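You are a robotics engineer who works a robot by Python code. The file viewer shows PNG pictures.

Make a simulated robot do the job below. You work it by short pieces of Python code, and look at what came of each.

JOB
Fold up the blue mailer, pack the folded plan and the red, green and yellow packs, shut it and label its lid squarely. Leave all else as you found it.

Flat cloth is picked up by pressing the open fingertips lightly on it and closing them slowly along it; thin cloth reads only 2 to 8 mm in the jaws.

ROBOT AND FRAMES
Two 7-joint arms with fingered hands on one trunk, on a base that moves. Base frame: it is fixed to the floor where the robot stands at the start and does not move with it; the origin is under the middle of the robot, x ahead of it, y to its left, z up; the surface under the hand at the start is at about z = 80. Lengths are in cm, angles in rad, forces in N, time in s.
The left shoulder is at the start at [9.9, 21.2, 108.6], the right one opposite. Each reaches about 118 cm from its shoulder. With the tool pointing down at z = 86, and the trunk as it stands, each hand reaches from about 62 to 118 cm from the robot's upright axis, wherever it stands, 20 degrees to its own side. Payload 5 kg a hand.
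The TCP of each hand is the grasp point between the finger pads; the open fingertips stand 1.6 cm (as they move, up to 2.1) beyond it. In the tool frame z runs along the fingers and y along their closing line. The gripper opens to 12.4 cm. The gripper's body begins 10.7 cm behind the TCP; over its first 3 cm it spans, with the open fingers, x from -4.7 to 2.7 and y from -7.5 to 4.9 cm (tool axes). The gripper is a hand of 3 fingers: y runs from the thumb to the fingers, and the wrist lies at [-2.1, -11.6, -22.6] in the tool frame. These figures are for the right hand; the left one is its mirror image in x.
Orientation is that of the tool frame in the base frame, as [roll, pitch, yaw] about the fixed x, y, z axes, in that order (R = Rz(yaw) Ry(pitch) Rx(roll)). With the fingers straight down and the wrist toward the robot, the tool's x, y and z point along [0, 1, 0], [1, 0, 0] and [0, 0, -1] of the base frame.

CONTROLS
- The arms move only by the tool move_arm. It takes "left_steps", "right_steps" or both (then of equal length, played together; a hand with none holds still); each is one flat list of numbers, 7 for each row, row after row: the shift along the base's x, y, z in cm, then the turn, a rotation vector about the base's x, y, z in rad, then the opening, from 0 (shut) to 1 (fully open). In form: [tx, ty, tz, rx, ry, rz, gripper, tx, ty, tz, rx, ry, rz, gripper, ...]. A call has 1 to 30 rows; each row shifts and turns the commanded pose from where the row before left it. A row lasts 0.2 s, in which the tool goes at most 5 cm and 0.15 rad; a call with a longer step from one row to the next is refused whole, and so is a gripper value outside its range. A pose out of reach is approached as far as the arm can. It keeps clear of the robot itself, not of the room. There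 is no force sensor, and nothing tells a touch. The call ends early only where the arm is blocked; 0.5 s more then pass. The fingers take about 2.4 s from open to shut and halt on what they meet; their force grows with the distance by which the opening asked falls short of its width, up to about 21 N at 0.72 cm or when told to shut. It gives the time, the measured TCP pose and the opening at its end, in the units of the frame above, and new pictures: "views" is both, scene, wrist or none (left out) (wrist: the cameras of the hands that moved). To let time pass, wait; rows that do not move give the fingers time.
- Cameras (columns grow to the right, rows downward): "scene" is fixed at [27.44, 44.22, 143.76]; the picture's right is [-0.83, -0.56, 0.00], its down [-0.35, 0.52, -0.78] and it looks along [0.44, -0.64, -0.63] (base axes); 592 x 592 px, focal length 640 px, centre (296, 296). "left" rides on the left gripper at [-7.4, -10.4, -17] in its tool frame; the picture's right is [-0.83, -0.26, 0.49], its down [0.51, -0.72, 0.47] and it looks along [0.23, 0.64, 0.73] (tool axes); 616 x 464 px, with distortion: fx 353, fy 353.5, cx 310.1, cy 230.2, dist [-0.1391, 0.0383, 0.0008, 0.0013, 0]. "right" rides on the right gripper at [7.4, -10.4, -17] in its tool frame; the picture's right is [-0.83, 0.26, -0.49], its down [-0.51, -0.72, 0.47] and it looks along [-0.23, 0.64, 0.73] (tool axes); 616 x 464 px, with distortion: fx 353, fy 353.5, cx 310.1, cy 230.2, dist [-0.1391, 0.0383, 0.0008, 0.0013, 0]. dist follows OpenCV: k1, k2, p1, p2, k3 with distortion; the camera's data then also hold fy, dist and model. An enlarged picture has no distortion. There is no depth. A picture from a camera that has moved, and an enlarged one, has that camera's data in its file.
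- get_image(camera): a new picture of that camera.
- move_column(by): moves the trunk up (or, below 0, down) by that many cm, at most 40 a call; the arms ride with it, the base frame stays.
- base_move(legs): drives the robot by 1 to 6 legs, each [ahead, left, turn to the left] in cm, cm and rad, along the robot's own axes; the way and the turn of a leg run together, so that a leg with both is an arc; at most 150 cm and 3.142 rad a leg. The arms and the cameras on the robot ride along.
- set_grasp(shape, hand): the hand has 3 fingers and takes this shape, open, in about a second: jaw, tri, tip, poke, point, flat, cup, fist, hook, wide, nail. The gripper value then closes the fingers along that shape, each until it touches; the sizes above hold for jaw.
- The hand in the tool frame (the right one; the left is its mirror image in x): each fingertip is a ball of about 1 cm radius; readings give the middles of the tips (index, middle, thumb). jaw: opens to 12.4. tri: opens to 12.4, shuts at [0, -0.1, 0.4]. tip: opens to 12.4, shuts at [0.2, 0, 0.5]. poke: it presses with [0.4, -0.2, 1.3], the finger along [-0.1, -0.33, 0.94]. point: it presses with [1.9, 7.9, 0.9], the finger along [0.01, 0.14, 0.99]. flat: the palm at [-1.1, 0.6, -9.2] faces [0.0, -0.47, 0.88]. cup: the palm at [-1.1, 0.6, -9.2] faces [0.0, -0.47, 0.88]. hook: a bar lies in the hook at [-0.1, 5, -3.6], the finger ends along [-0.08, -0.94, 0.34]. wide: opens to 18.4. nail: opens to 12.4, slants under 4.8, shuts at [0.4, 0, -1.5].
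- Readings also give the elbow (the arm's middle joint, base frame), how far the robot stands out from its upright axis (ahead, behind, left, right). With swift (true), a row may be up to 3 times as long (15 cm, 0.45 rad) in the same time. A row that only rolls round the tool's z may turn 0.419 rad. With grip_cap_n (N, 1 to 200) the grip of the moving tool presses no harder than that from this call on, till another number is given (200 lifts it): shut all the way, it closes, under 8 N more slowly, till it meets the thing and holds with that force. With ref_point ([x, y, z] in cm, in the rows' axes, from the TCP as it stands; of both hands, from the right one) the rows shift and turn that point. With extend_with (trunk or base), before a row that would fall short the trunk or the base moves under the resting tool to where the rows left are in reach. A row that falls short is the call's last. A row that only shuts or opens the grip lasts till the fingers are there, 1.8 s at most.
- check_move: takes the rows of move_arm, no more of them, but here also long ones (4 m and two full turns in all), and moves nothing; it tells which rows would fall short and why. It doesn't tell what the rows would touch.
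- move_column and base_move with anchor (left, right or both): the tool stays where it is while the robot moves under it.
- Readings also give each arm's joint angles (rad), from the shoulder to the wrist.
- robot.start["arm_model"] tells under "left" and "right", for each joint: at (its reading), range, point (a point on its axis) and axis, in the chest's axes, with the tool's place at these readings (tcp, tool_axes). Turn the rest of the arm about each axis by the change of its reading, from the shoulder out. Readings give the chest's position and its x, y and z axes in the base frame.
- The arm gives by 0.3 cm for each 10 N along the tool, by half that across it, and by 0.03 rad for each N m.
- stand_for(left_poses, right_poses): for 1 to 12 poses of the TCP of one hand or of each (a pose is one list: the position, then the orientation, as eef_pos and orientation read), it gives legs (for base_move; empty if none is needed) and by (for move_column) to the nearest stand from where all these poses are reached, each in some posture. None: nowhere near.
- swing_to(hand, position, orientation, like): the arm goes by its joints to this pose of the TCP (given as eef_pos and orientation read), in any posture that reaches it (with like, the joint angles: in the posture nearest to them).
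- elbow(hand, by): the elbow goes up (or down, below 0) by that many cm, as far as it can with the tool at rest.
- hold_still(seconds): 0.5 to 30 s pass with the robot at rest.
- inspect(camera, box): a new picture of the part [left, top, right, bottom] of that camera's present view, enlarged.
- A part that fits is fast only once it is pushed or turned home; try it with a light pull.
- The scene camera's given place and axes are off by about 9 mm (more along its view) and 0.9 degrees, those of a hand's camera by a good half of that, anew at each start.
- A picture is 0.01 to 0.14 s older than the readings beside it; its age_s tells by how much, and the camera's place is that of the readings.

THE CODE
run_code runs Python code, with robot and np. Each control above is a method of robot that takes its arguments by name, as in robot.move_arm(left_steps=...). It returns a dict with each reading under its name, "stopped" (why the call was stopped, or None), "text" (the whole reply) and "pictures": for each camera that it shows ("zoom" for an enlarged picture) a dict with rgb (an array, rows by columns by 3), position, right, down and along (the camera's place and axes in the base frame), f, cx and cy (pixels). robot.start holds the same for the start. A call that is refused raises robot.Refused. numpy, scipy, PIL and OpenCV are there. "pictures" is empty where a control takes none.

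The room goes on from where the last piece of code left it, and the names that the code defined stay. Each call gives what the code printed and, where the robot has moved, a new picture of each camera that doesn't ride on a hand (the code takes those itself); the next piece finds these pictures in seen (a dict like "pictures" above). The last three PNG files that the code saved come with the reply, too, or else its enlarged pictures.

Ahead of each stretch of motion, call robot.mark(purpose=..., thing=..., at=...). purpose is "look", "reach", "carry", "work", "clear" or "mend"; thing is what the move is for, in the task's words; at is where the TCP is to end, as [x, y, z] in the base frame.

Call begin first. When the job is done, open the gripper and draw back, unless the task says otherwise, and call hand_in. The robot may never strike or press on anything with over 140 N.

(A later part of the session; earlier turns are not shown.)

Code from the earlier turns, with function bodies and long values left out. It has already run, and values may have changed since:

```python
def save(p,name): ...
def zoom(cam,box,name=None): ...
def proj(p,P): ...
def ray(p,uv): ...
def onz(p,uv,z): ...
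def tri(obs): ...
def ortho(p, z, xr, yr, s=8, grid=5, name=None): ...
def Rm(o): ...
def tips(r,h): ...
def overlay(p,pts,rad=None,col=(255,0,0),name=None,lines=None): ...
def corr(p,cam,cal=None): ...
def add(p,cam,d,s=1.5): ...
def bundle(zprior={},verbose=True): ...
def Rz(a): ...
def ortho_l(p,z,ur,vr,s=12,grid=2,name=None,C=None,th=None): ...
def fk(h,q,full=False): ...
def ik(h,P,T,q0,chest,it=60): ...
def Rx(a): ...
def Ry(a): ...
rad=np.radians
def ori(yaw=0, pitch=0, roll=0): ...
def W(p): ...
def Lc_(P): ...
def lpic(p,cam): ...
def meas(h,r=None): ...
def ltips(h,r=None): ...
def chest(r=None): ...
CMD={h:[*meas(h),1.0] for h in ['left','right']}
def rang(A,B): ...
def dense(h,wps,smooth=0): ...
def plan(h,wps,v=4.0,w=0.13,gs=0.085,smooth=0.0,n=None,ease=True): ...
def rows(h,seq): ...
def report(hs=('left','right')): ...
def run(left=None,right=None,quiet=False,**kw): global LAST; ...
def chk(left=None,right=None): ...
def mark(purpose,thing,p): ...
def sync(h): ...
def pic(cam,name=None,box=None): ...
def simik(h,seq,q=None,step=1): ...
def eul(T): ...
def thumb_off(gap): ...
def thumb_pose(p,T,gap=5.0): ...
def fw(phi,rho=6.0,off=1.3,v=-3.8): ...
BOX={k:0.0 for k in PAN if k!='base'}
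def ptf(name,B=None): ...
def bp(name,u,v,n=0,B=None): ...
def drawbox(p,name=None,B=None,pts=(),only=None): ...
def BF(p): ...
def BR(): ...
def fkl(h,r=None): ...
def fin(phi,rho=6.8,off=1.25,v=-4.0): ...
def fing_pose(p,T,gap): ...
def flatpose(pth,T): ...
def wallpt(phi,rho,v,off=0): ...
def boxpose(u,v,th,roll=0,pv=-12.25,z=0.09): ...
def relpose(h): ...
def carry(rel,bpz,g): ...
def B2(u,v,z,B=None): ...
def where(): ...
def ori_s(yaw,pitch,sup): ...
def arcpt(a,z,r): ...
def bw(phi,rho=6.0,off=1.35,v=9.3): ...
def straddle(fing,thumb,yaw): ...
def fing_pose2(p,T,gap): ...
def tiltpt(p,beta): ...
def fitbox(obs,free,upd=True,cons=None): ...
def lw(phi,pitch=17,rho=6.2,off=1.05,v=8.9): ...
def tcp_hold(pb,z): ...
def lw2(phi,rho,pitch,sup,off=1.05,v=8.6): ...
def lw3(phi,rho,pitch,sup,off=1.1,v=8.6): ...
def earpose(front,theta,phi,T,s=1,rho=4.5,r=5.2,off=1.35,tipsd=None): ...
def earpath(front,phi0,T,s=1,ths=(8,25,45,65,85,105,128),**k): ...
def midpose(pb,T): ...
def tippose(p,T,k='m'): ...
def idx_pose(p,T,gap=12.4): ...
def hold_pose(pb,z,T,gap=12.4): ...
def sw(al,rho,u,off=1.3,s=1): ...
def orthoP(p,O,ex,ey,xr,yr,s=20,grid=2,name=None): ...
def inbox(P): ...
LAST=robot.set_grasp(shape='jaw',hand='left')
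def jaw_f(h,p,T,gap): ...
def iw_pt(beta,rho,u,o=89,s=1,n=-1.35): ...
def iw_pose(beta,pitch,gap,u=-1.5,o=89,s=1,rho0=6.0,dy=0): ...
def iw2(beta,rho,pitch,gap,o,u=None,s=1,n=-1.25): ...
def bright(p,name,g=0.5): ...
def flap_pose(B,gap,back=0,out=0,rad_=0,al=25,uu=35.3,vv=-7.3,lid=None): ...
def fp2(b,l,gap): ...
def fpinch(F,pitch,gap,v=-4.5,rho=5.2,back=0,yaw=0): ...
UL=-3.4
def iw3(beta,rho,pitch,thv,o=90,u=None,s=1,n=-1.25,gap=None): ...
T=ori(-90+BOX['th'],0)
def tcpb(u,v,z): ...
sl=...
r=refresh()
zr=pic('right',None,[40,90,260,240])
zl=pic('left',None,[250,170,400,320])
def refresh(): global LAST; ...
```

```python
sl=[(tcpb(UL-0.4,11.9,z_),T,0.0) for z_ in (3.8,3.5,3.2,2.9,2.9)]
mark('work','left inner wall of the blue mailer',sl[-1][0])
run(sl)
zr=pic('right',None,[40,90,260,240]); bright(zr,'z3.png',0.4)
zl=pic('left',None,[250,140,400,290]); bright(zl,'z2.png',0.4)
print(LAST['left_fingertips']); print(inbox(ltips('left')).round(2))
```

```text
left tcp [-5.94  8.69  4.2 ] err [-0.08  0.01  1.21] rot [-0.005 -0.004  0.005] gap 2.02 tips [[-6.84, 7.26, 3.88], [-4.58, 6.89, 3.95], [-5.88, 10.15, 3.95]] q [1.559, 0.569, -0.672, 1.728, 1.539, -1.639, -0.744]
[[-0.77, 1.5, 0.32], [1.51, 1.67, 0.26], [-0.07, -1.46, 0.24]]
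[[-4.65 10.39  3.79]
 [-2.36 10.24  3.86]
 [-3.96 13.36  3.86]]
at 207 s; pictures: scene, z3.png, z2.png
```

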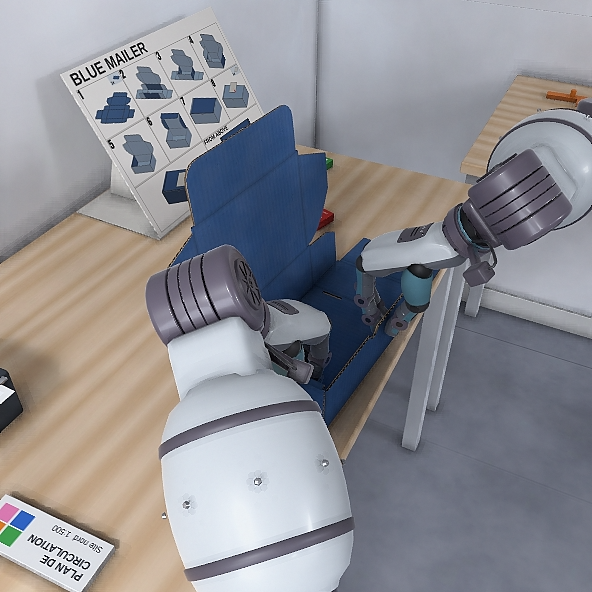

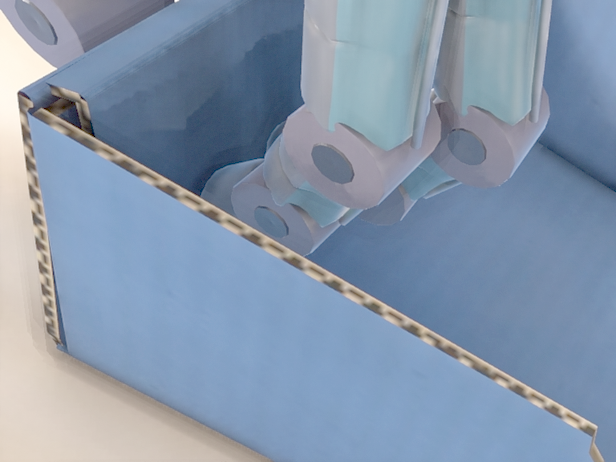

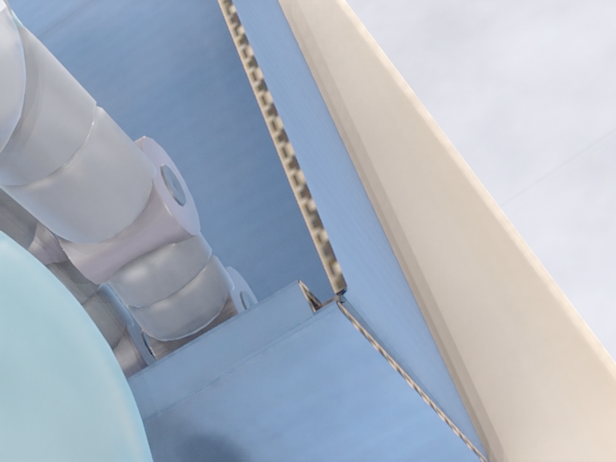

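```python
sl=[(tcpb(UL-0.4,v_,z_),T,g_/12.4) for v_,z_,g_ in ((11.8,4.0,2.6),(11.5,4.0,3.4),(11.4,3.9,3.4),(11.3,3.2,3.4),(11.2,2.4,3.4),(11.2,1.8,3.4))]
mark('work','left inner wall of the blue mailer',sl[-1][0])
run(sl)
zr=pic('right',None,[40,90,260,240]); bright(zr,'z1.png',0.4)
print(LAST['left_fingertips']); print(inbox(ltips('left')).round(2))
```

```text
left tcp [-5.88  7.76  1.99] err [ 0.04 -0.22  0.1 ] rot [-0.004  0.003  0.003] gap 3.57 tips [[-6.95, 5.15, 1.51], [-4.63, 4.63, 1.47], [-5.62, 10.55, 1.56]] q [1.545, 0.567, -0.698, 1.726, 1.527, -1.611, -0.752]
[[-0.83, 2.7, 0.49], [1.53, 3.0, 0.53], [0.0, -2.8, 0.41]]
[[-4.56  8.28  1.42]
 [-2.2   7.99  1.38]
 [-3.75 13.78  1.47]]
at 209 s; pictures: scene, z1.png
```

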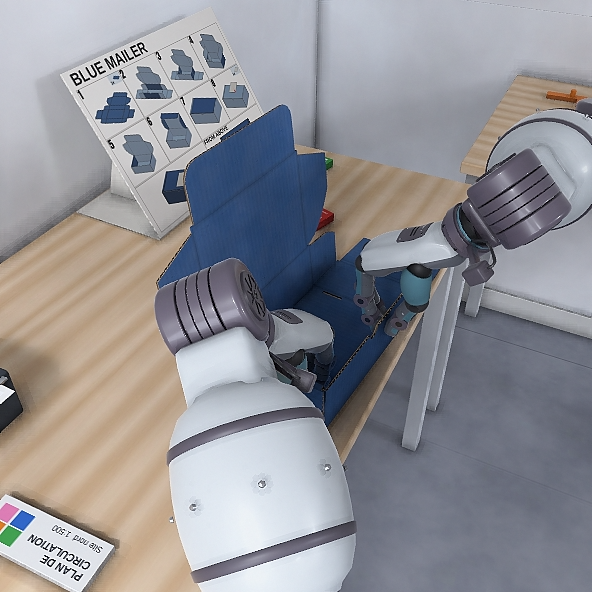

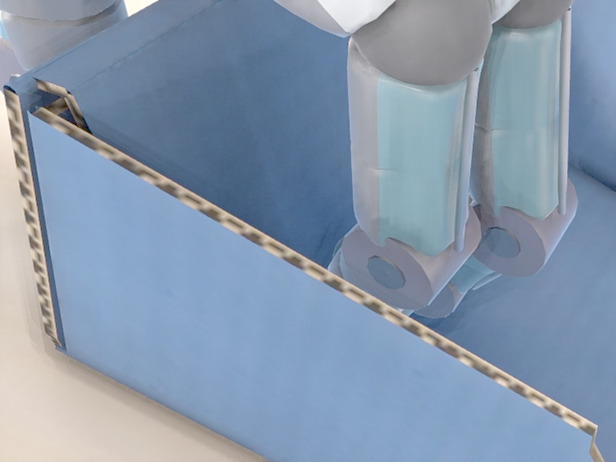

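```python
sl=[(tcpb(UL-0.4,v_,z_),T,g_/12.4) for v_,z_,g_ in ((11.45,1.8,2.6),(11.7,1.8,1.8),(11.95,1.8,1.0),(12.05,1.8,0.0))]
mark('work','left inner wall of the blue mailer',sl[-1][0])
run(sl+[sl[-1]]*5)
zr=pic('right',None,[40,90,260,240]); bright(zr,'z1.png',0.4)
zl=pic('left',None,[250,110,400,260]); bright(zl,'z2.png',0.4)
print(LAST['left_fingertips']); print(inbox(ltips('left')).round(2))
```

```text
left tcp [-5.87  8.82  1.97] err [-0.03 -0.01  0.08] rot [-0.002  0.001  0.004] gap 1.25 tips [[-6.79, 7.73, 1.74], [-4.56, 7.42, 1.71], [-5.72, 9.99, 1.75]] q [1.541, 0.579, -0.689, 1.724, 1.532, -1.614, -0.764]
[[-0.82, 1.17, 0.23], [1.43, 1.27, 0.26], [0.04, -1.18, 0.21]]
[[-4.65 10.86  1.65]
 [-2.39 10.77  1.62]
 [-3.8  13.22  1.66]]
at 211 s; pictures: scene, z1.png, z2.png
```

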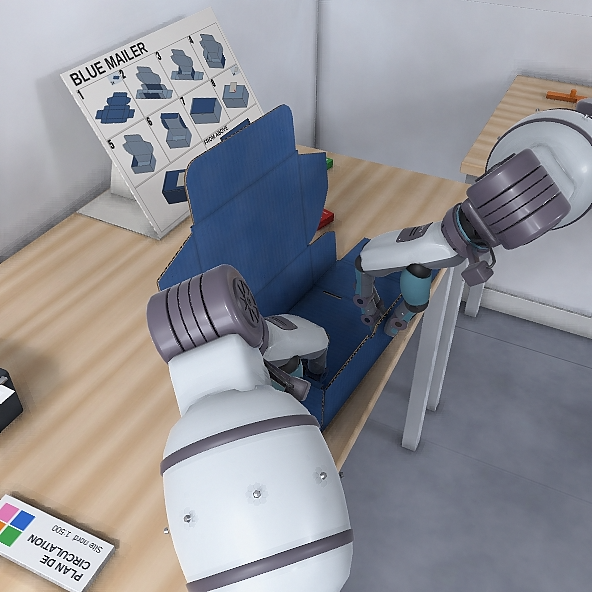

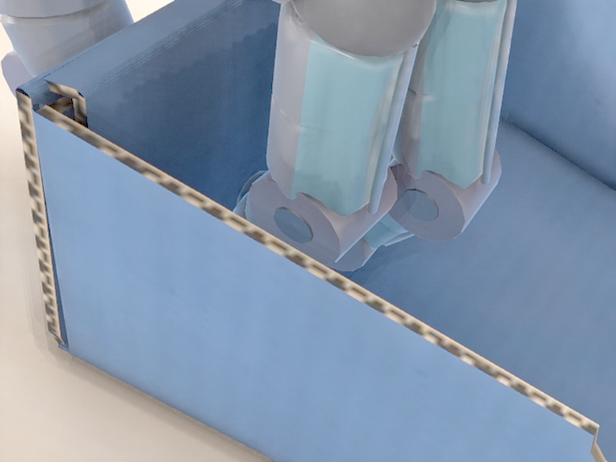

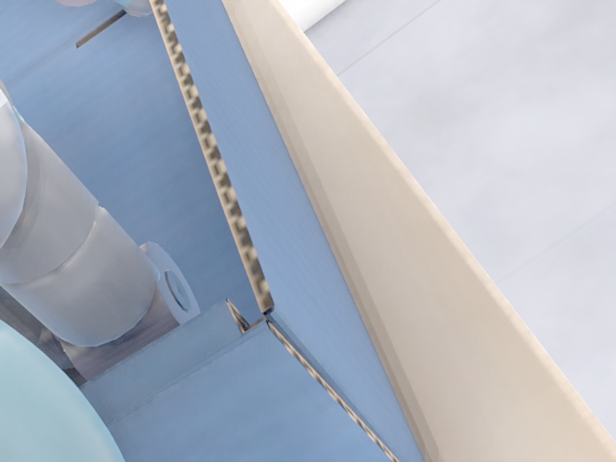

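```python
c0=ltips('left'); cc=(c0[:2].mean(0)+c0[2])/2
cc=CMD['left'][0]+CMD['left'][1][:,2]*0.23
sl=[]
for p_,dz in ((-4,0.1),(-8,0.2),(-12,0.3),(-16,0.4),(-20,0.45),(-23,0.5)):
    T=ori(-90+BOX['th'],p_); sl.append((cc-np.array([0,0,dz])-T[:,2]*0.23,T,0.0))
r=robot.check_move(left_steps=rows('left',sl)); print(r['text'])
mark('work','left inner wall of the blue mailer',sl[-1][0])
run(sl)
zr=pic('right',None,[40,90,260,240]); bright(zr,'z1.png',0.4)
zr2=pic('right',None,[35,100,105,150]); bright(zr2,'z3.png',0.5)
pl=pic('left','l.png')
print(LAST['left_fingertips']); print(inbox(ltips('left')).round(2))
```

```text
every row is in reach
left fingertips at the last pose, as now bent (base frame): [[56.6, -0.2, 80.8], [58.9, -0.2, 80.8], [57.3, 2.0, 81.8]]
left tcp [-5.87  8.54  1.8 ] err [-0.02 -0.2   0.43] rot [-0.036  0.005  0.007] gap 1.38 tips [[-6.77, 7.75, 1.26], [-4.48, 7.34, 1.23], [-5.87, 10.03, 2.05]] q [1.707, 0.531, -0.915, 1.724, 1.36, -1.768, -0.635]
[[-0.83, 1.0, 0.2], [1.49, 1.2, 0.15], [-0.13, -1.48, 0.29]]
[[-4.62 10.89  1.17]
 [-2.3  10.7   1.14]
 [-3.94 13.24  1.96]]
at 213 s; pictures: scene, z1.png, z3.png, l.png
```

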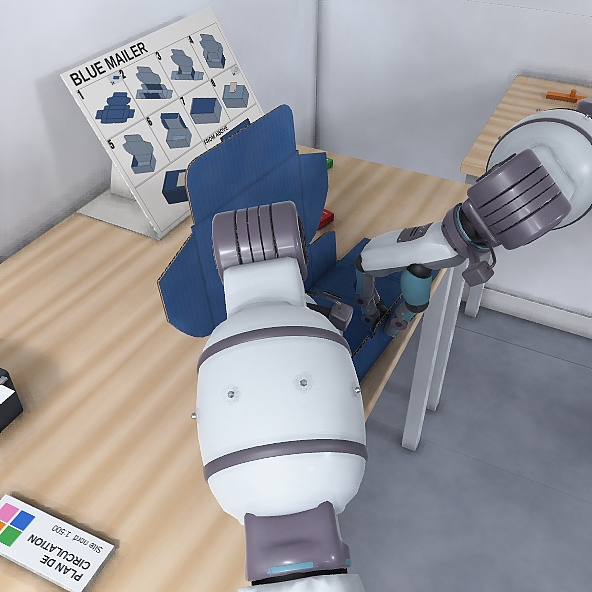

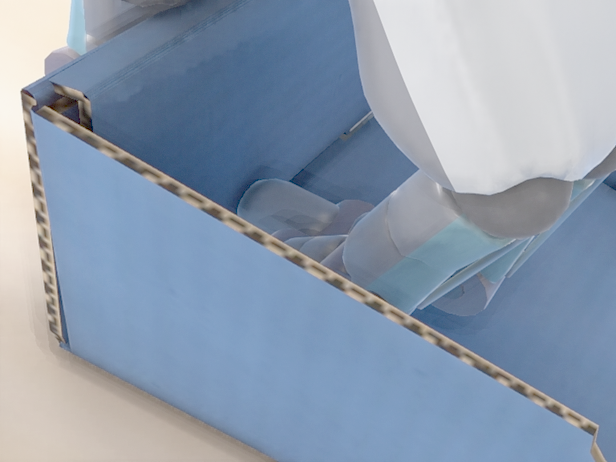

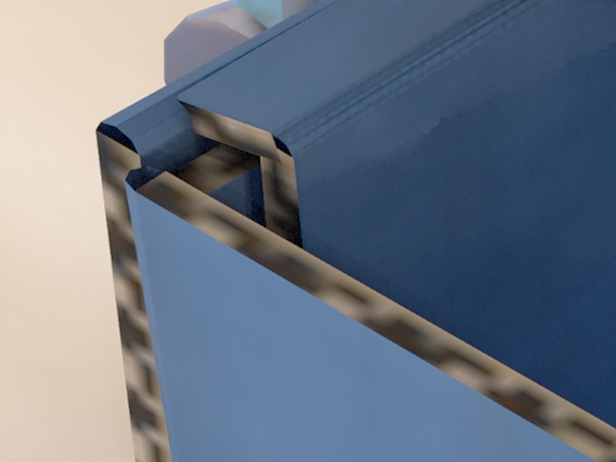

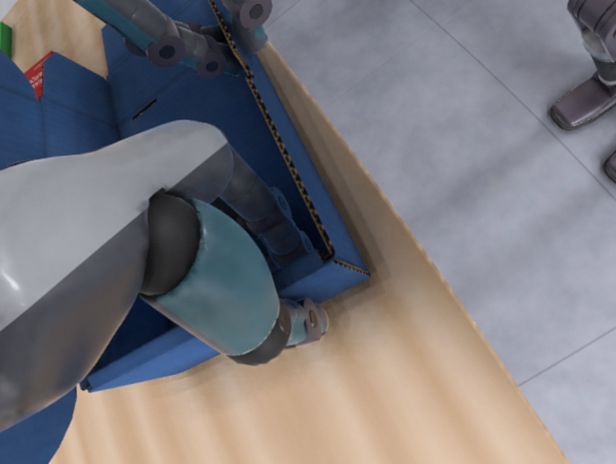

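```python
zr2=pic('right',None,[135,115,195,160]); bright(zr2,'z3.png',0.45)
BOX.update(sL=90,iL=90,oL=90)
drawbox(zr2,'z2.png',only=['iL','base'])
```

```text
at 213 s; pictures: z3.png, z2.png
```

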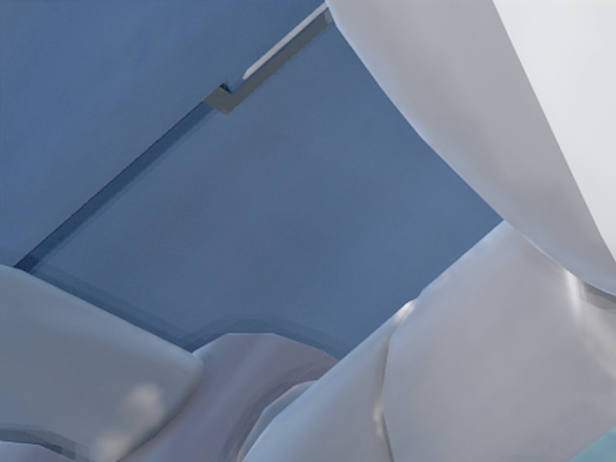

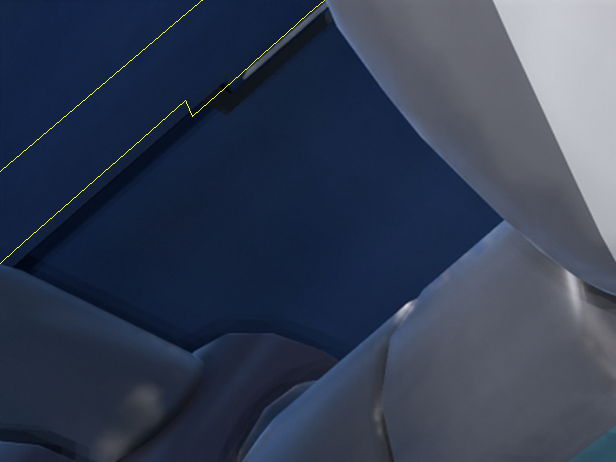

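```python
def ray(p,uv):
    a=onz(p,uv,0.0); d=np.array(a)-p['position']; return p['position'],d/np.linalg.norm(d)
def onplane(p,uv,P0,n):
    o,d=ray(p,uv); return o+d*((np.array(P0)-o)@n)/(d@n)
Rb=BR()
A=inbox(onplane(zr2,(225,113),BF([0,0,0]),Rb[:,2])); A2=inbox(onplane(zr2,(205,100),BF([0,0,0]),Rb[:,2])); print('slot corner',A.round(2),A2.round(2))
for dlt in (0.0,0.1,0.2,0.3,0.4):
    P0=BF([0,A[1]+dlt,0])
    print(dlt,[inbox(onplane(zr2,q,P0,Rb[:,1])).round(2).tolist() for q in ((222,85),(232,92),(246,76),(100,192))])
print(inbox(zr2['position']))
```

```text
Traceback (most recent call last):
  File "code135", line 2, in ray
    a=onz(p,uv,0.0); d=np.array(a)-p['position']; return p['position'],d/np.linalg.norm(d)
  File "code3", line 21, in onz
    o,d=ray(p,uv); return o+d*(z-o[2])/d[2]
        ~~~^^^^^^
  File "code135", line 2, in ray
    a=onz(p,uv,0.0); d=np.array(a)-p['position']; return p['position'],d/np.linalg.norm(d)
  File "code3", line 21, in onz
    o,d=ray(p,uv); return o+d*(z-o[2])/d[2]
        ~~~^^^^^^
RecursionError: maximum recursion depth exceeded
at 213 s; pictures: none, as the robot has not moved
```

```python
import linecache,re
src=''.join(linecache.getlines('code3'))
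m=re.search(r'^def ray\(.*?(?=^def )',src,re.S|re.M); print(m.group(0)); exec(m.group(0),globals())
Rb=BR()
A=inbox(onplane(zr2,(225,113),BF([0,0,0]),Rb[:,2])); A2=inbox(onplane(zr2,(205,100),BF([0,0,0]),Rb[:,2])); print('slot corner',A.round(2),A2.round(2))
for dlt in (0.0,0.1,0.2,0.3,0.4):
    P0=BF([0,A[1]+dlt,0])
    print(dlt,[inbox(onplane(zr2,q,P0,Rb[:,1])).round(2).tolist() for q in ((222,85),(232,92),(246,76),(100,192))])
print(inbox(zr2['position']))
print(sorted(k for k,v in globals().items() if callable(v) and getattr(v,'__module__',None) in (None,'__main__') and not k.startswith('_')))
```

```text
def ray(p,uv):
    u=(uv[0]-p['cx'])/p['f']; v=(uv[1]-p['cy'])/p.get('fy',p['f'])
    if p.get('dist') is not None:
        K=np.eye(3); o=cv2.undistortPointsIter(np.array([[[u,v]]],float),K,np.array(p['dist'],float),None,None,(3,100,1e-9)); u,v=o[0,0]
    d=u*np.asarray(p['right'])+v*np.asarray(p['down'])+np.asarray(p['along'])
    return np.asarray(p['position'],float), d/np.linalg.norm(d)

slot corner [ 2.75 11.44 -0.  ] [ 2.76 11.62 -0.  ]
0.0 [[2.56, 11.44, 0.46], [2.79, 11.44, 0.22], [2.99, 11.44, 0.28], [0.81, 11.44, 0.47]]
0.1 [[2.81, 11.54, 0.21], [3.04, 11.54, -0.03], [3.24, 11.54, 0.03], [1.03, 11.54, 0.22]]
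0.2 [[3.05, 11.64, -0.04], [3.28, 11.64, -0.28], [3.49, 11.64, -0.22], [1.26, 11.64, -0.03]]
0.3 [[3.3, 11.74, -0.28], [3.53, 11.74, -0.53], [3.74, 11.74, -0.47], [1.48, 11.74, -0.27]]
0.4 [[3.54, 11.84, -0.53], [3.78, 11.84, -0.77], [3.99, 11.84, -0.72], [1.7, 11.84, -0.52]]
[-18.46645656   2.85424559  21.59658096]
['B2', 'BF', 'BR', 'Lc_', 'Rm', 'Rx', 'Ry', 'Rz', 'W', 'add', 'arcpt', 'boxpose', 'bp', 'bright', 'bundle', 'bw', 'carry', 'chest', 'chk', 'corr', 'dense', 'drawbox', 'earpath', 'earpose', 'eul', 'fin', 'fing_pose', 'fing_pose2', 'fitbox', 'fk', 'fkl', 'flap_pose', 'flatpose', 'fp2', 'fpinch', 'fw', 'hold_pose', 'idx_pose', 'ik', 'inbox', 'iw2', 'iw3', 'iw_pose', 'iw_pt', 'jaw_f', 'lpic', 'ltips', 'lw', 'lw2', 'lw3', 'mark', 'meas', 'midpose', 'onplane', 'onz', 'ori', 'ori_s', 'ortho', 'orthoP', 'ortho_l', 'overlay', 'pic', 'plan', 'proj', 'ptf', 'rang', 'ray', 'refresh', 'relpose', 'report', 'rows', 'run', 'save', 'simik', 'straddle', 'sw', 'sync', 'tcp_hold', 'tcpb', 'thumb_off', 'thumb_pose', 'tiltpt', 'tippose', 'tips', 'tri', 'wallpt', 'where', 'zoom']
at 213 s; pictures: none, as the robot has not moved
```

```python
sl=[]
for p_,v_,z_,g_ in ((-23,11.95,1.9,2.0),(-21,11.85,2.2,2.7),(-18,11.7,2.6,3.4),(-15,11.6,3.1,4.0)):
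    T=ori(-90+BOX['th'],p_); sl.append((tcpb(UL-0.4,v_,z_),T,g_/12.4))
mark('work','left inner wall of the blue mailer',sl[-1][0])
run(sl)
zr=pic('right',None,[40,90,260,240]); bright(zr,'z1.png',0.4)
zr2=pic('right',None,[135,115,195,160]); bright(zr2,'z3.png',0.45)
print(inbox(ltips('left')).round(2))
```

```text
left tcp [-5.97  8.25  3.27] err [-0.08 -0.13  0.08] rot [ 0.003 -0.002  0.   ] gap 3.71 tips [[-7.07, 5.89, 2.09], [-4.75, 5.51, 2.09], [-5.63, 11.36, 3.8]] q [1.707, 0.56, -0.887, 1.735, 1.44, -1.707, -0.651]
[[-4.75  9.01  2.  ]
 [-2.4   8.85  2.  ]
 [-3.83 14.59  3.71]]
at 214 s; pictures: scene, z1.png, z3.png
```

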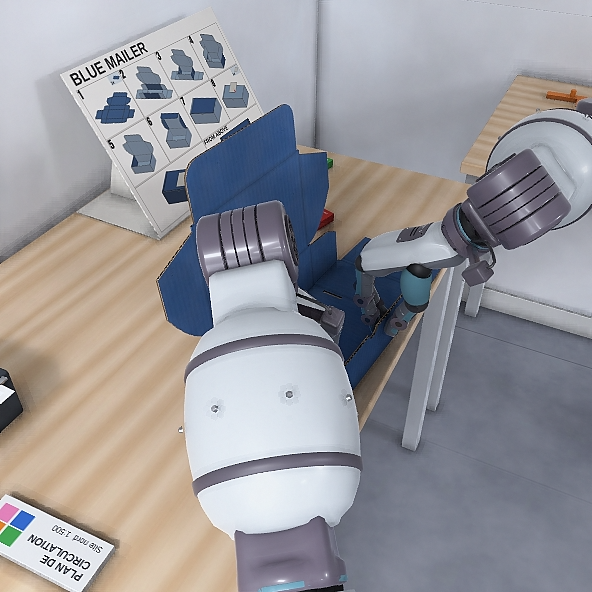

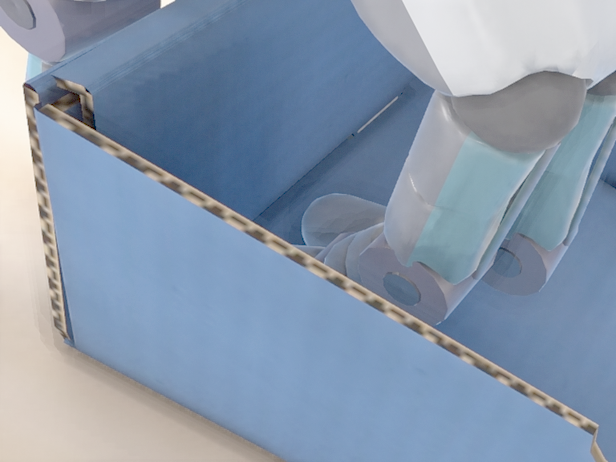

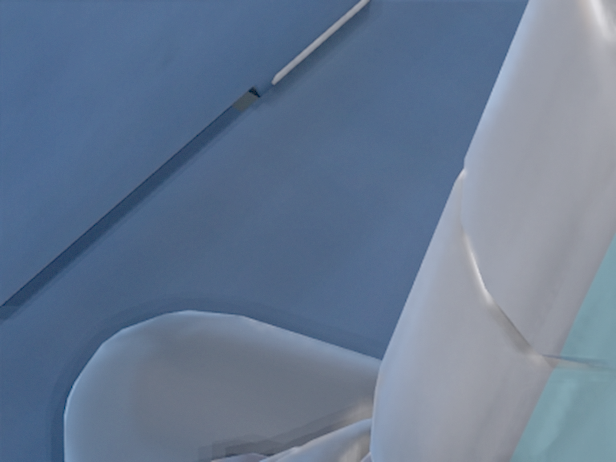

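```python
th=BOX['th']
wps=[jaw_f('left',BF([-3.0,8.9,6]),ori(-90+th,-6),4.6),jaw_f('left',BF([-1.8,9.3,10.2]),ori(-90+th,6),5),jaw_f('left',BF([-0.8,11.7,10.6]),ori(-90+th,12),5),jaw_f('left',BF([-0.8,11.75,9.5]),ori(-90+th,12),5)]
sl=plan('left',wps,v=2.0,w=0.1,smooth=0.5)
mark('work','left inner wall of the blue mailer',sl[-1][0])
run(sl)
zr=pic('right',None,[0,0,320,240]); bright(zr,'z1.png',0.4)
zr2=pic('right',None,[135,115,195,160]); bright(zr2,'z3.png',0.45)
print(inbox(ltips('left')).round(2))
```

```text
left tcp [-2.97 11.73  9.43] err [-0.07  0.    0.11] rot [-0.001 -0.003 -0.004] gap 5.02 tips [[-4.19, 8.35, 9.6], [-1.83, 8.22, 9.66], [-2.59, 15.08, 8.33]] q [1.597, 0.613, -0.607, 1.613, 1.749, -1.587, -0.852]
[[-2.12 11.73  9.51]
 [ 0.25 11.82  9.57]
 [-1.16 18.59  8.24]]
at 216 s; pictures: scene, z1.png, z3.png
```

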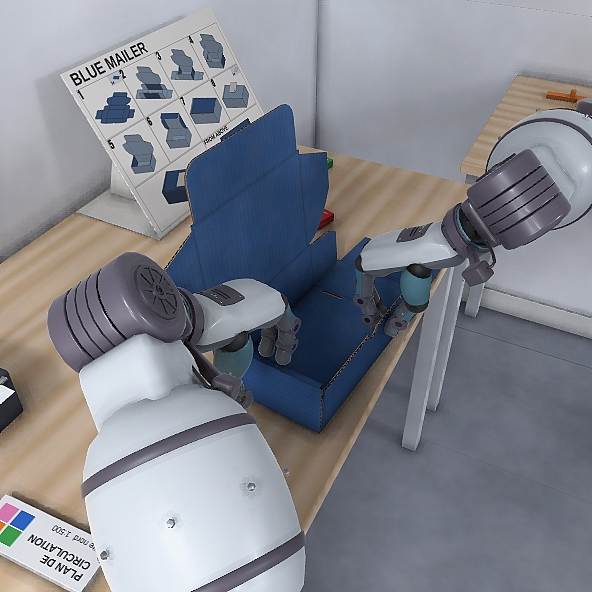

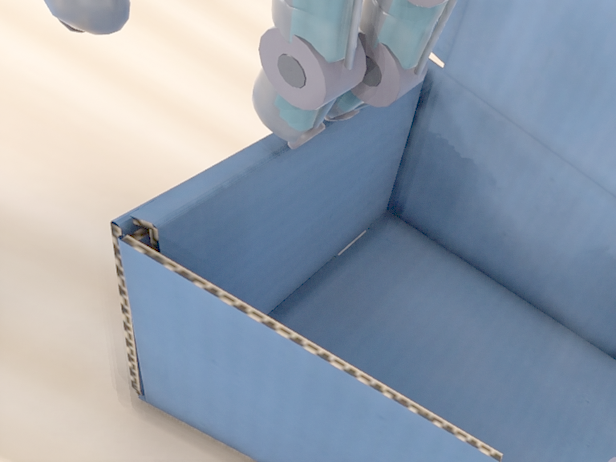

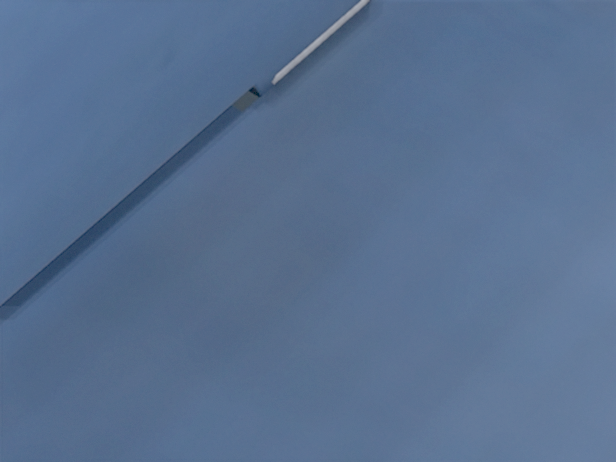

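```python
sl=[jaw_f('left',BF([-0.8,11.6,z_]),ori(-90+th,12),5) for z_ in (9.1,8.7,8.3,8.0)]
mark('work','left inner wall of the blue mailer',sl[-1][0])
run(sl)
zr=pic('right',None,[0,0,320,240]); bright(zr,'z1.png',0.4)
zr2=pic('right',None,[150,105,210,150]); bright(zr2,'z3.png',0.45)
zr3=pic('right',None,[35,100,105,150]); bright(zr3,'z2.png',0.5)
print(inbox(ltips('left')).round(2))
```

```text
left tcp [-3.22 11.43  8.53] err [-0.31 -0.15  0.71] rot [-0.011 -0.008 -0.003] gap 5.02 tips [[-4.37, 8.03, 8.81], [-2.07, 7.8, 8.91], [-2.84, 14.77, 7.4]] q [1.58, 0.611, -0.602, 1.614, 1.745, -1.574, -0.867]
[[-2.26 11.39  8.72]
 [ 0.05 11.38  8.82]
 [-1.37 18.25  7.31]]
at 217 s; pictures: scene, z1.png, z3.png, z2.png
```

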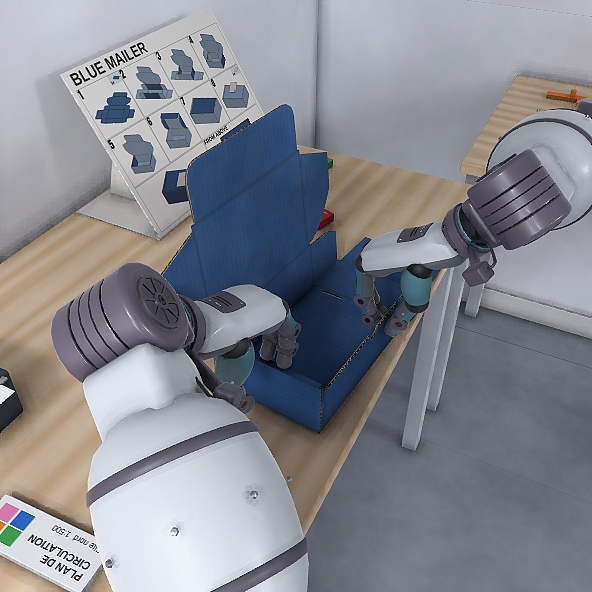

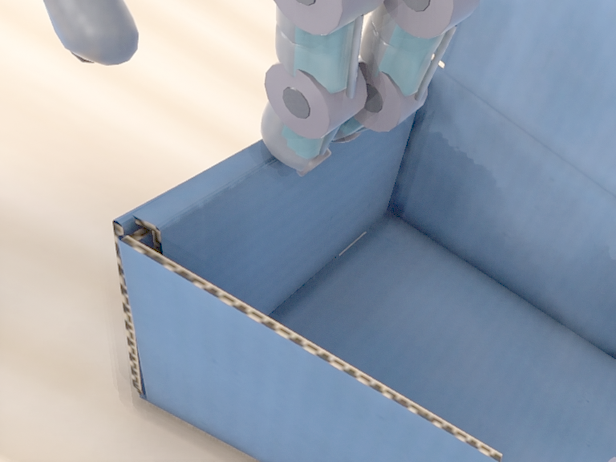

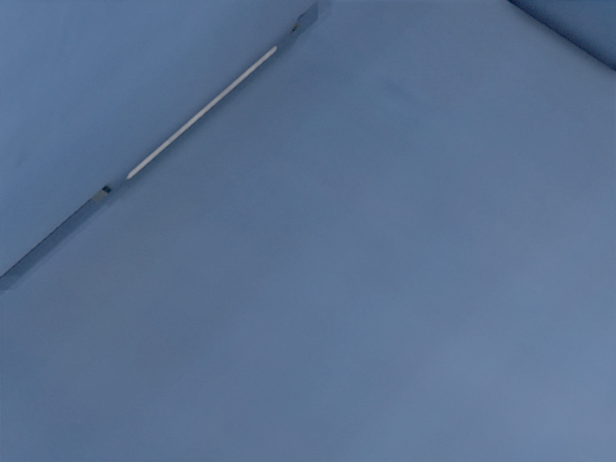

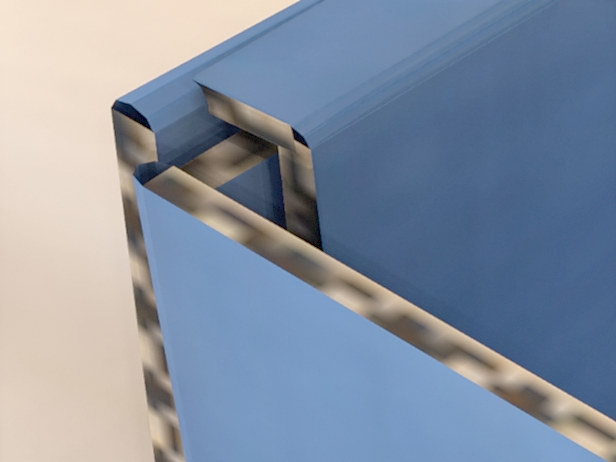

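```python
sl=[jaw_f('left',BF([-0.8,v_,z_]),ori(-90+th,12),5) for v_,z_ in ((11.8,7.75),(11.9,7.5),(11.95,7.25))]
mark('work','left inner wall of the blue mailer',sl[-1][0])
run(sl)
zr=pic('right',None,[0,0,320,240]); bright(zr,'z1.png',0.4)
zr2=pic('right',None,[150,105,210,150]); bright(zr2,'z3.png',0.45)
zr3=pic('right',None,[35,100,105,150]); bright(zr3,'z2.png',0.5)
print(inbox(ltips('left')).round(2))
```

```text
left tcp [-3.04 11.58  8.42] err [-0.16 -0.35  1.35] rot [-0.027 -0.016 -0.003] gap 5.25 tips [[-4.25, 8.06, 8.71], [-1.84, 7.83, 8.96], [-2.65, 14.9, 7.24]] q [1.566, 0.616, -0.593, 1.614, 1.751, -1.564, -0.885]
[[-2.14 11.44  8.62]
 [ 0.27 11.43  8.87]
 [-1.2  18.4   7.15]]
at 218 s; pictures: scene, z1.png, z3.png, z2.png
```

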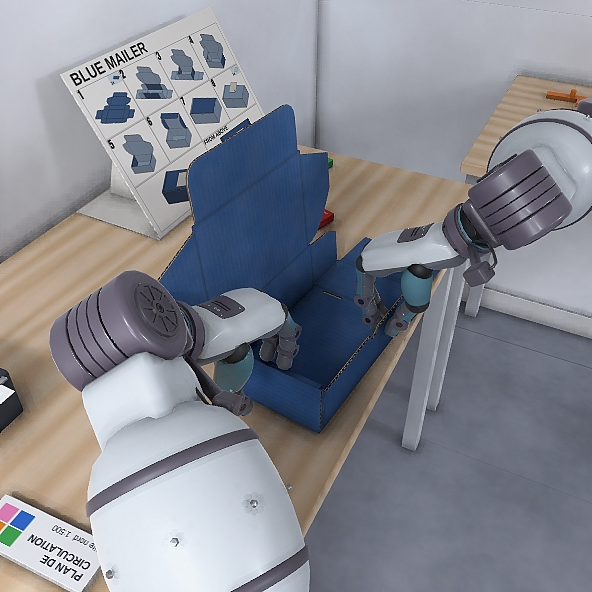

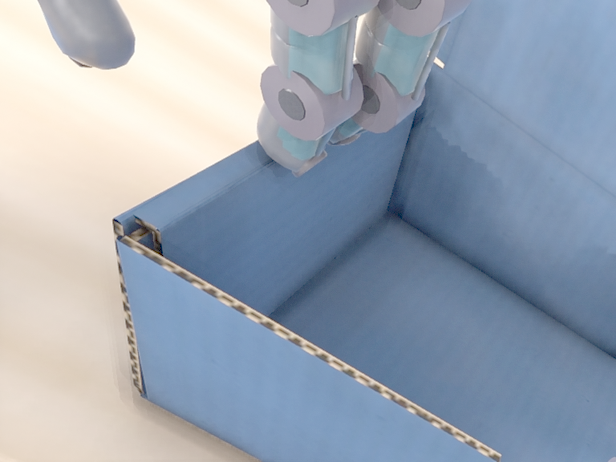

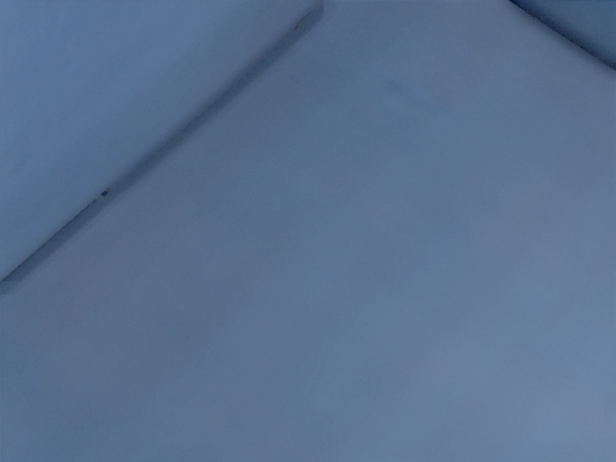

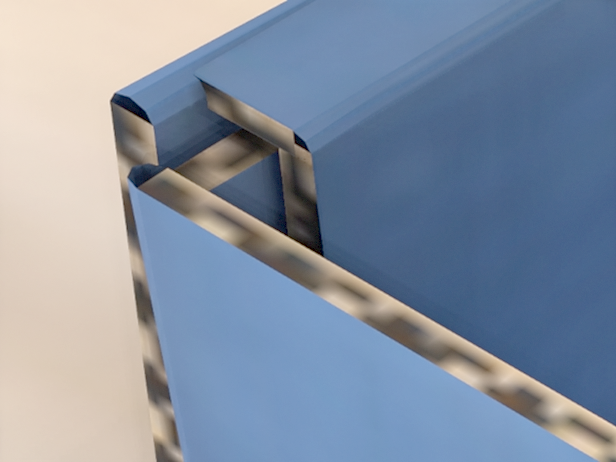

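```python
piv=ltips('left')[:2].mean(0); piv[2]=0
def about(pose,piv,a,dz=0):
    R=Rz(rad(a)); return (piv+R@(pose[0]-piv)+np.array([0,0,dz]),R@pose[1],pose[2])
l0=jaw_f('left',BF([-0.9,11.65,8.4]),ori(-90+th,12),5)
r0=(CMD['right'][0]+np.array([0,0,0.4]),CMD['right'][1],0.0)
angs=[0,0,-1,-2.5,-4,-5.5,-7,-8,-8.5]
sl=[about(l0,piv,a*0.8) for a in angs]; sr=[about(r0,piv,a) for a in angs]
r=robot.check_move(left_steps=rows('left',sl),right_steps=rows('right',sr)); print(r['text'][:200])
mark('carry','blue mailer',sr[-1][0])
run(sl,sr)
z=pic('scene','z1.png',[180,160,480,460]); pl=pic('left','l.png'); pr=pic('right','r.png')
```

```text
every row is in reach
left fingertips at the last pose, as now bent (base frame): [[59.1, 0.6, 88.7], [61.6, 0.4, 88.8], [60.6, 7.5, 87.4]]
right fingertips at the last pose, as now bent (base frame):
left tcp [-2.66 11.52  8.5 ] err [-0.09 -0.09  0.28] rot [-0.001 -0.001  0.002] gap 5.04 tips [[-4.23, 8.3, 8.67], [-1.82, 7.89, 8.75], [-1.9, 14.81, 7.4]] q [1.621, 0.585, -0.634, 1.543, 1.791, -1.649, -0.962]
right tcp [-13.83  -5.58   5.69] err [ 0.01 -0.05  0.06] rot [0.002 0.001 0.005] gap 0.22 tips [[-12.96, -4.95, 5.29], [-13.53, -7.31, 5.4], [-14.81, -5.28, 5.39]] q [1.981, 0.675, -1.358, 2.286, 0.801, -1.859, 1.663]
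at 221 s; pictures: scene, z1.png, l.png, r.png
```

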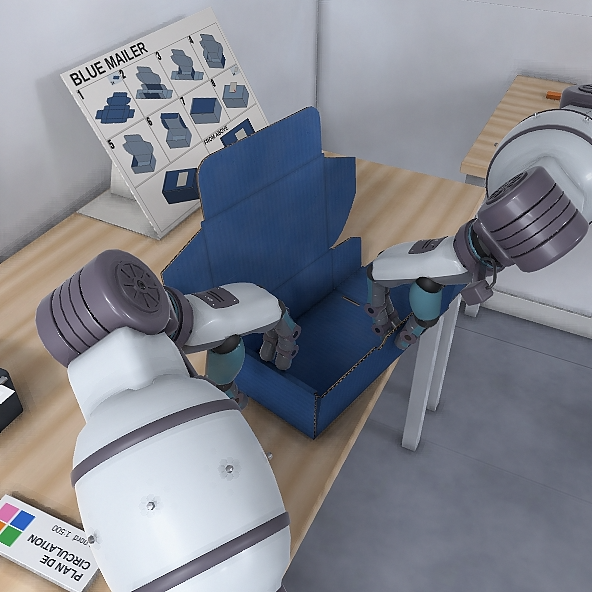

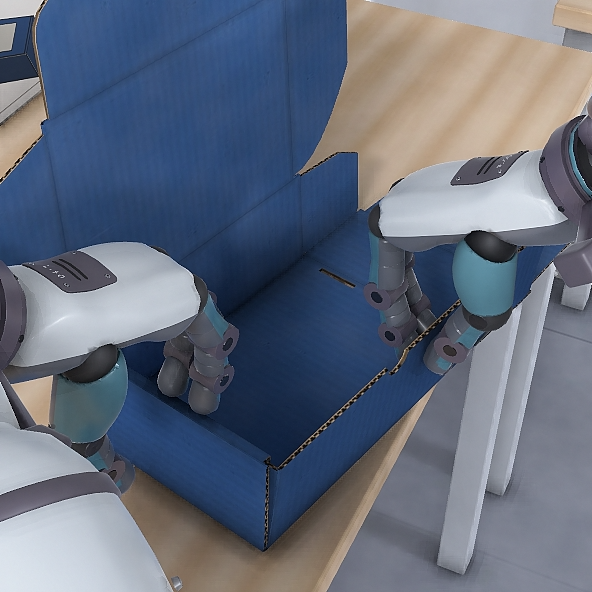

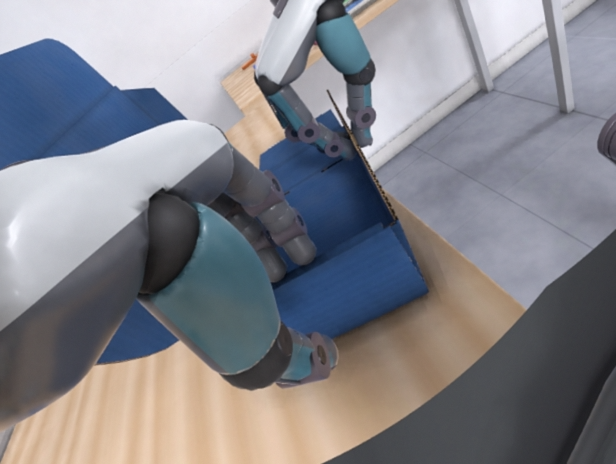

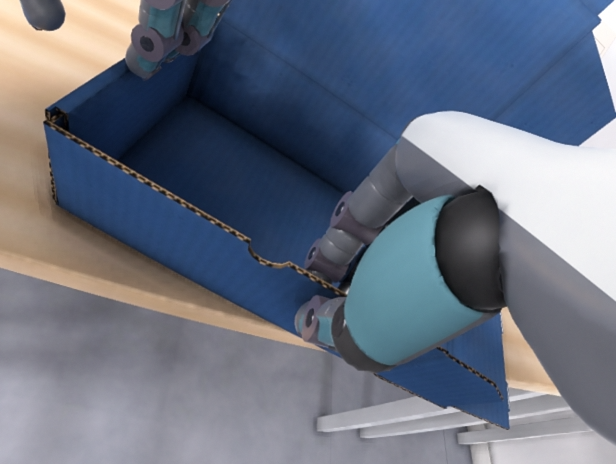

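```python
BOX.update(th=-13,u=-4.6,v=-3.3,F=86,B=85)
obs=[(z,'oL',-8.08,12.25,-0.3,(264,550)),(z,'oL',-8.08,20.1,-0.3,(268,464)),(z,'F',-15.73,12.1,-0.15,(277,467)),(z,'B',15.9,-12.1,0,(299,174)),(z,'oR',8.08,-20.1,0,(361,210)),(z,'lid',31.4,11.25,0,(43,124)),
(pl,'oL',-8.08,12.25,-0.3,(428,291)),(pl,'F',-15.73,12.1,-0.15,(398,222)),(pl,'eFR',-13.95,-19.6,0,(329,90)),
(pr,'oL',-8.08,12.25,-0.3,(56,205)),(pr,'F',-15.73,12.1,-0.15,(47,122)),(pr,'iR',-7.35,-28.52,0,(508,428)),(pr,'base',7.9,11.4,0,(188,96))]
fitbox(obs,['u','v','th','F','B','lid'])
drawbox(pr,'r.png');drawbox(z,'z1.png')
print([bp('iR',-7.5,v_).round(1) for v_ in (-21,-25,-28.5)])
```

```text
{'u': -4.62, 'v': -3.34, 'th': -13.55, 'F': 85.51, 'B': 84.41, 'lid': 0.3} res [[1, 0], [0, 2], [1, 2], [1, -2], [-1, -2], [1, -2], [1, 0], [-2, -1], [-3, 2], [-1, -1], [0, 0], [0, 2], [1, -2]]
[array([-16.8, -22. ,   0.1]), array([-17.8, -25.9,   0.1]), array([-18.6, -29.3,   0.1])]
at 221 s; pictures: r.png, z1.png
```

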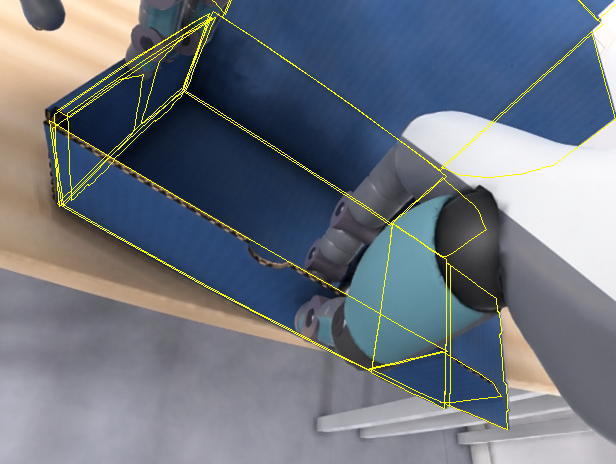

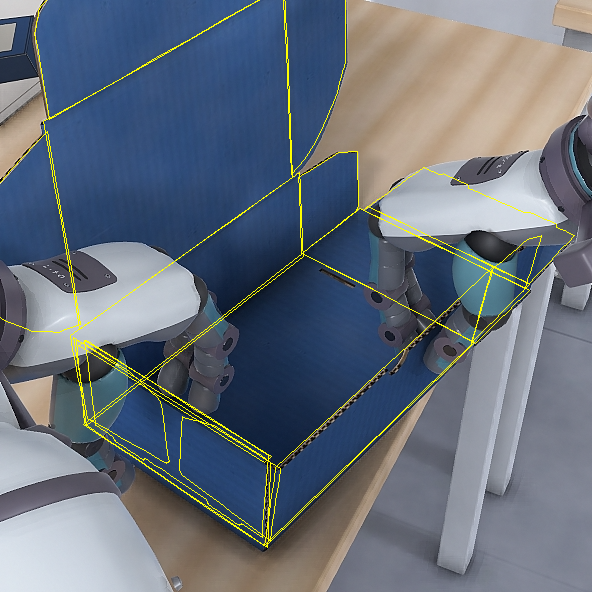

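```python
th=BOX['th']
TA=ori(-96,-2)
def lhold(pb,z,T=None,gap=12.4):
    p=BF([pb[0],pb[1],0]); p[2]=z; return jaw_f('left',p,TA if T is None else T,gap)
sl=plan('left',[lhold((-0.9,11.2),10.6,ori(-100,10),5.6),lhold((-1.6,6),10.8,ori(-98,4),9.5),lhold((-2.2,2.6),7,None,12.4),lhold((-2.3,2.2),2.2)],v=2.6,w=0.1,gs=0.075,smooth=0.5)+[lhold((-2.3,2.2),z_) for z_ in (1.5,1.0,0.65)]
TW=ori(th,0,55); p0=CMD['right'][0]; T0=CMD['right'][1]
sr=[(p0,T0,g_) for g_ in (0.1,0.2)]
CM=CMD['right']; CMD['right']=list(sr[-1])
sr+=plan('right',[(p0+np.array([0,-0.3,5.0]),T0,0.33),(BF([-4,-14,11.5]),ori(th,0,25),0.45),(BF([0,-23.5,7.5]),TW,0.6)],v=3.0,w=0.12,smooth=0.7)
CMD['right']=CM
sl=[tuple(CMD['left'])]*2+sl
n=max(len(sl),len(sr)); sl+= [sl[-1]]*(n-len(sl)); sr+=[sr[-1]]*(n-len(sr)); print(n)
simik('right',sr,step=4); simik('left',sl,step=4)
r=robot.check_move(left_steps=rows('left',sl),right_steps=rows('right',sr)); print(r['text'][:200])
if 'every row is in reach' in r['text']:
    mark('reach','right ears of the blue mailer',sr[-1][0])
    run(sl,sr)
    LAST=robot.set_grasp(shape='wide',hand='right'); CMD['right'][2]=1.0; report()
    print(LAST['right_fingertips'])
    z=pic('scene','z1.png',[220,160,540,480]); pl=pic('left','l.png'); pr=pic('right','r.png')
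```

```text
17
0 [-13.8  -5.5   5.6] [ 2.17  0.69 -1.56  2.29  0.89 -1.74  1.77] 0.0 0.0 elbow [-29. -49.  27.]
4 [-13.6  -7.2  10.6] [ 2.3   0.76 -1.57  2.3   1.   -1.66  1.77] 0.0 0.0 elbow [-31. -52.  32.]
8 [-11.6 -17.   11.1] [ 1.9   1.19 -1.19  2.34  0.97 -1.18  1.6 ] 0.0 0.0 elbow [-48. -64.  24.]
12 [-10.2 -25.5   7.9] [ 1.51  1.47 -1.05  2.22  1.07 -0.43  1.53] 0.0 0.0 elbow [-61. -68.  25.]
16 [-10.1 -26.2   7.6] [ 1.41  1.48 -0.97  2.2   1.11 -0.37  1.5 ] 0.0 0.0 elbow [-62. -68.  25.]
0 [-2.6 11.6  8.2] [ 1.7   0.66 -0.8   1.54  1.89 -1.54 -1.  ] 0.0 0.0 elbow [-32.  49.  12.]
4 [-3.1 10.6 10.5] [ 1.84  0.72 -0.97  1.59  1.93 -1.45 -0.91] 0.0 0.0 elbow [-32.  51.  17.]
8 [-4.7  8.1  9.9] [ 1.91  0.71 -1.07  1.67  1.86 -1.4  -0.79] 0.0 0.0 elbow [-31.  50.  19.]
12 [-5.9  6.5  3.7] [ 1.88  0.71 -1.16  1.72  1.76 -1.34 -0.74] 0.0 0.0 elbow [-31.  50.  18.]
16 [-5.9  6.5  1.3] [ 1.84  0.71 -1.17  1.72  1.74 -1.32 -0.75] 0.0 0.0 elbow [-31.  50.  16.]
every row is in reach
left fingertips at the last pose, as now bent (base frame): [[56.8, -4.9, 80.9], [59.3, -4.8, 80.9], [57.5, 2.1, 81.4]]
right fingertips at the last pose, as now bent (base frame
left tcp [-6.04  6.21  1.9 ] err [-0.1  -0.26  0.55] rot [-0.024 -0.003  0.002] gap 12.33 tips [[-7.69, -0.74, 1.39], [-5.21, -1.12, 1.32], [-5.27, 13.51, 1.74]] q [1.59, 0.572, -0.773, 1.723, 1.538, -1.567, -0.74]
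right tcp [-10.08 -26.23   7.52] err [ 0.04 -0.05 -0.07] rot [-0.003  0.003  0.005] gap 7.21 tips [[-5.36, -26.42, 7.88], [-5.66, -27.75, 5.97], [-14.72, -24.85, 7.38]] q [1.639, 1.489, -1.22, 2.199, 1.105, -0.356, 1.513]
left tcp [-6.04  6.17  1.88] err [-0.1  -0.3   0.53] rot [-0.026 -0.002  0.002] gap 11.82 tips [[-7.69, -0.78, 1.38], [-5.22, -1.11, 1.31], [-5.28, 13.47, 1.71]] q [1.588, 0.572, -0.773, 1.724, 1.538, -1.566, -0.74]
right tcp [-10.08 -26.24   7.55] err [ 0.04 -0.06 -0.04] rot [-0.003  0.003  0.005] gap 17.67 tips [[-0.7, -29.43, 9.14], [-0.87, -30.8, 7.16], [-20.33, -25.24, 8.51]] q [1.639, 1.489, -1.22, 2.199, 1.105, -0.356, 1.513]
[[0.77, 9.86, -1.71], [-1.63, 10.01, -1.69], [-0.03, -10.21, -1.67]]
at 227 s; pictures: scene, z1.png, l.png, r.png
```

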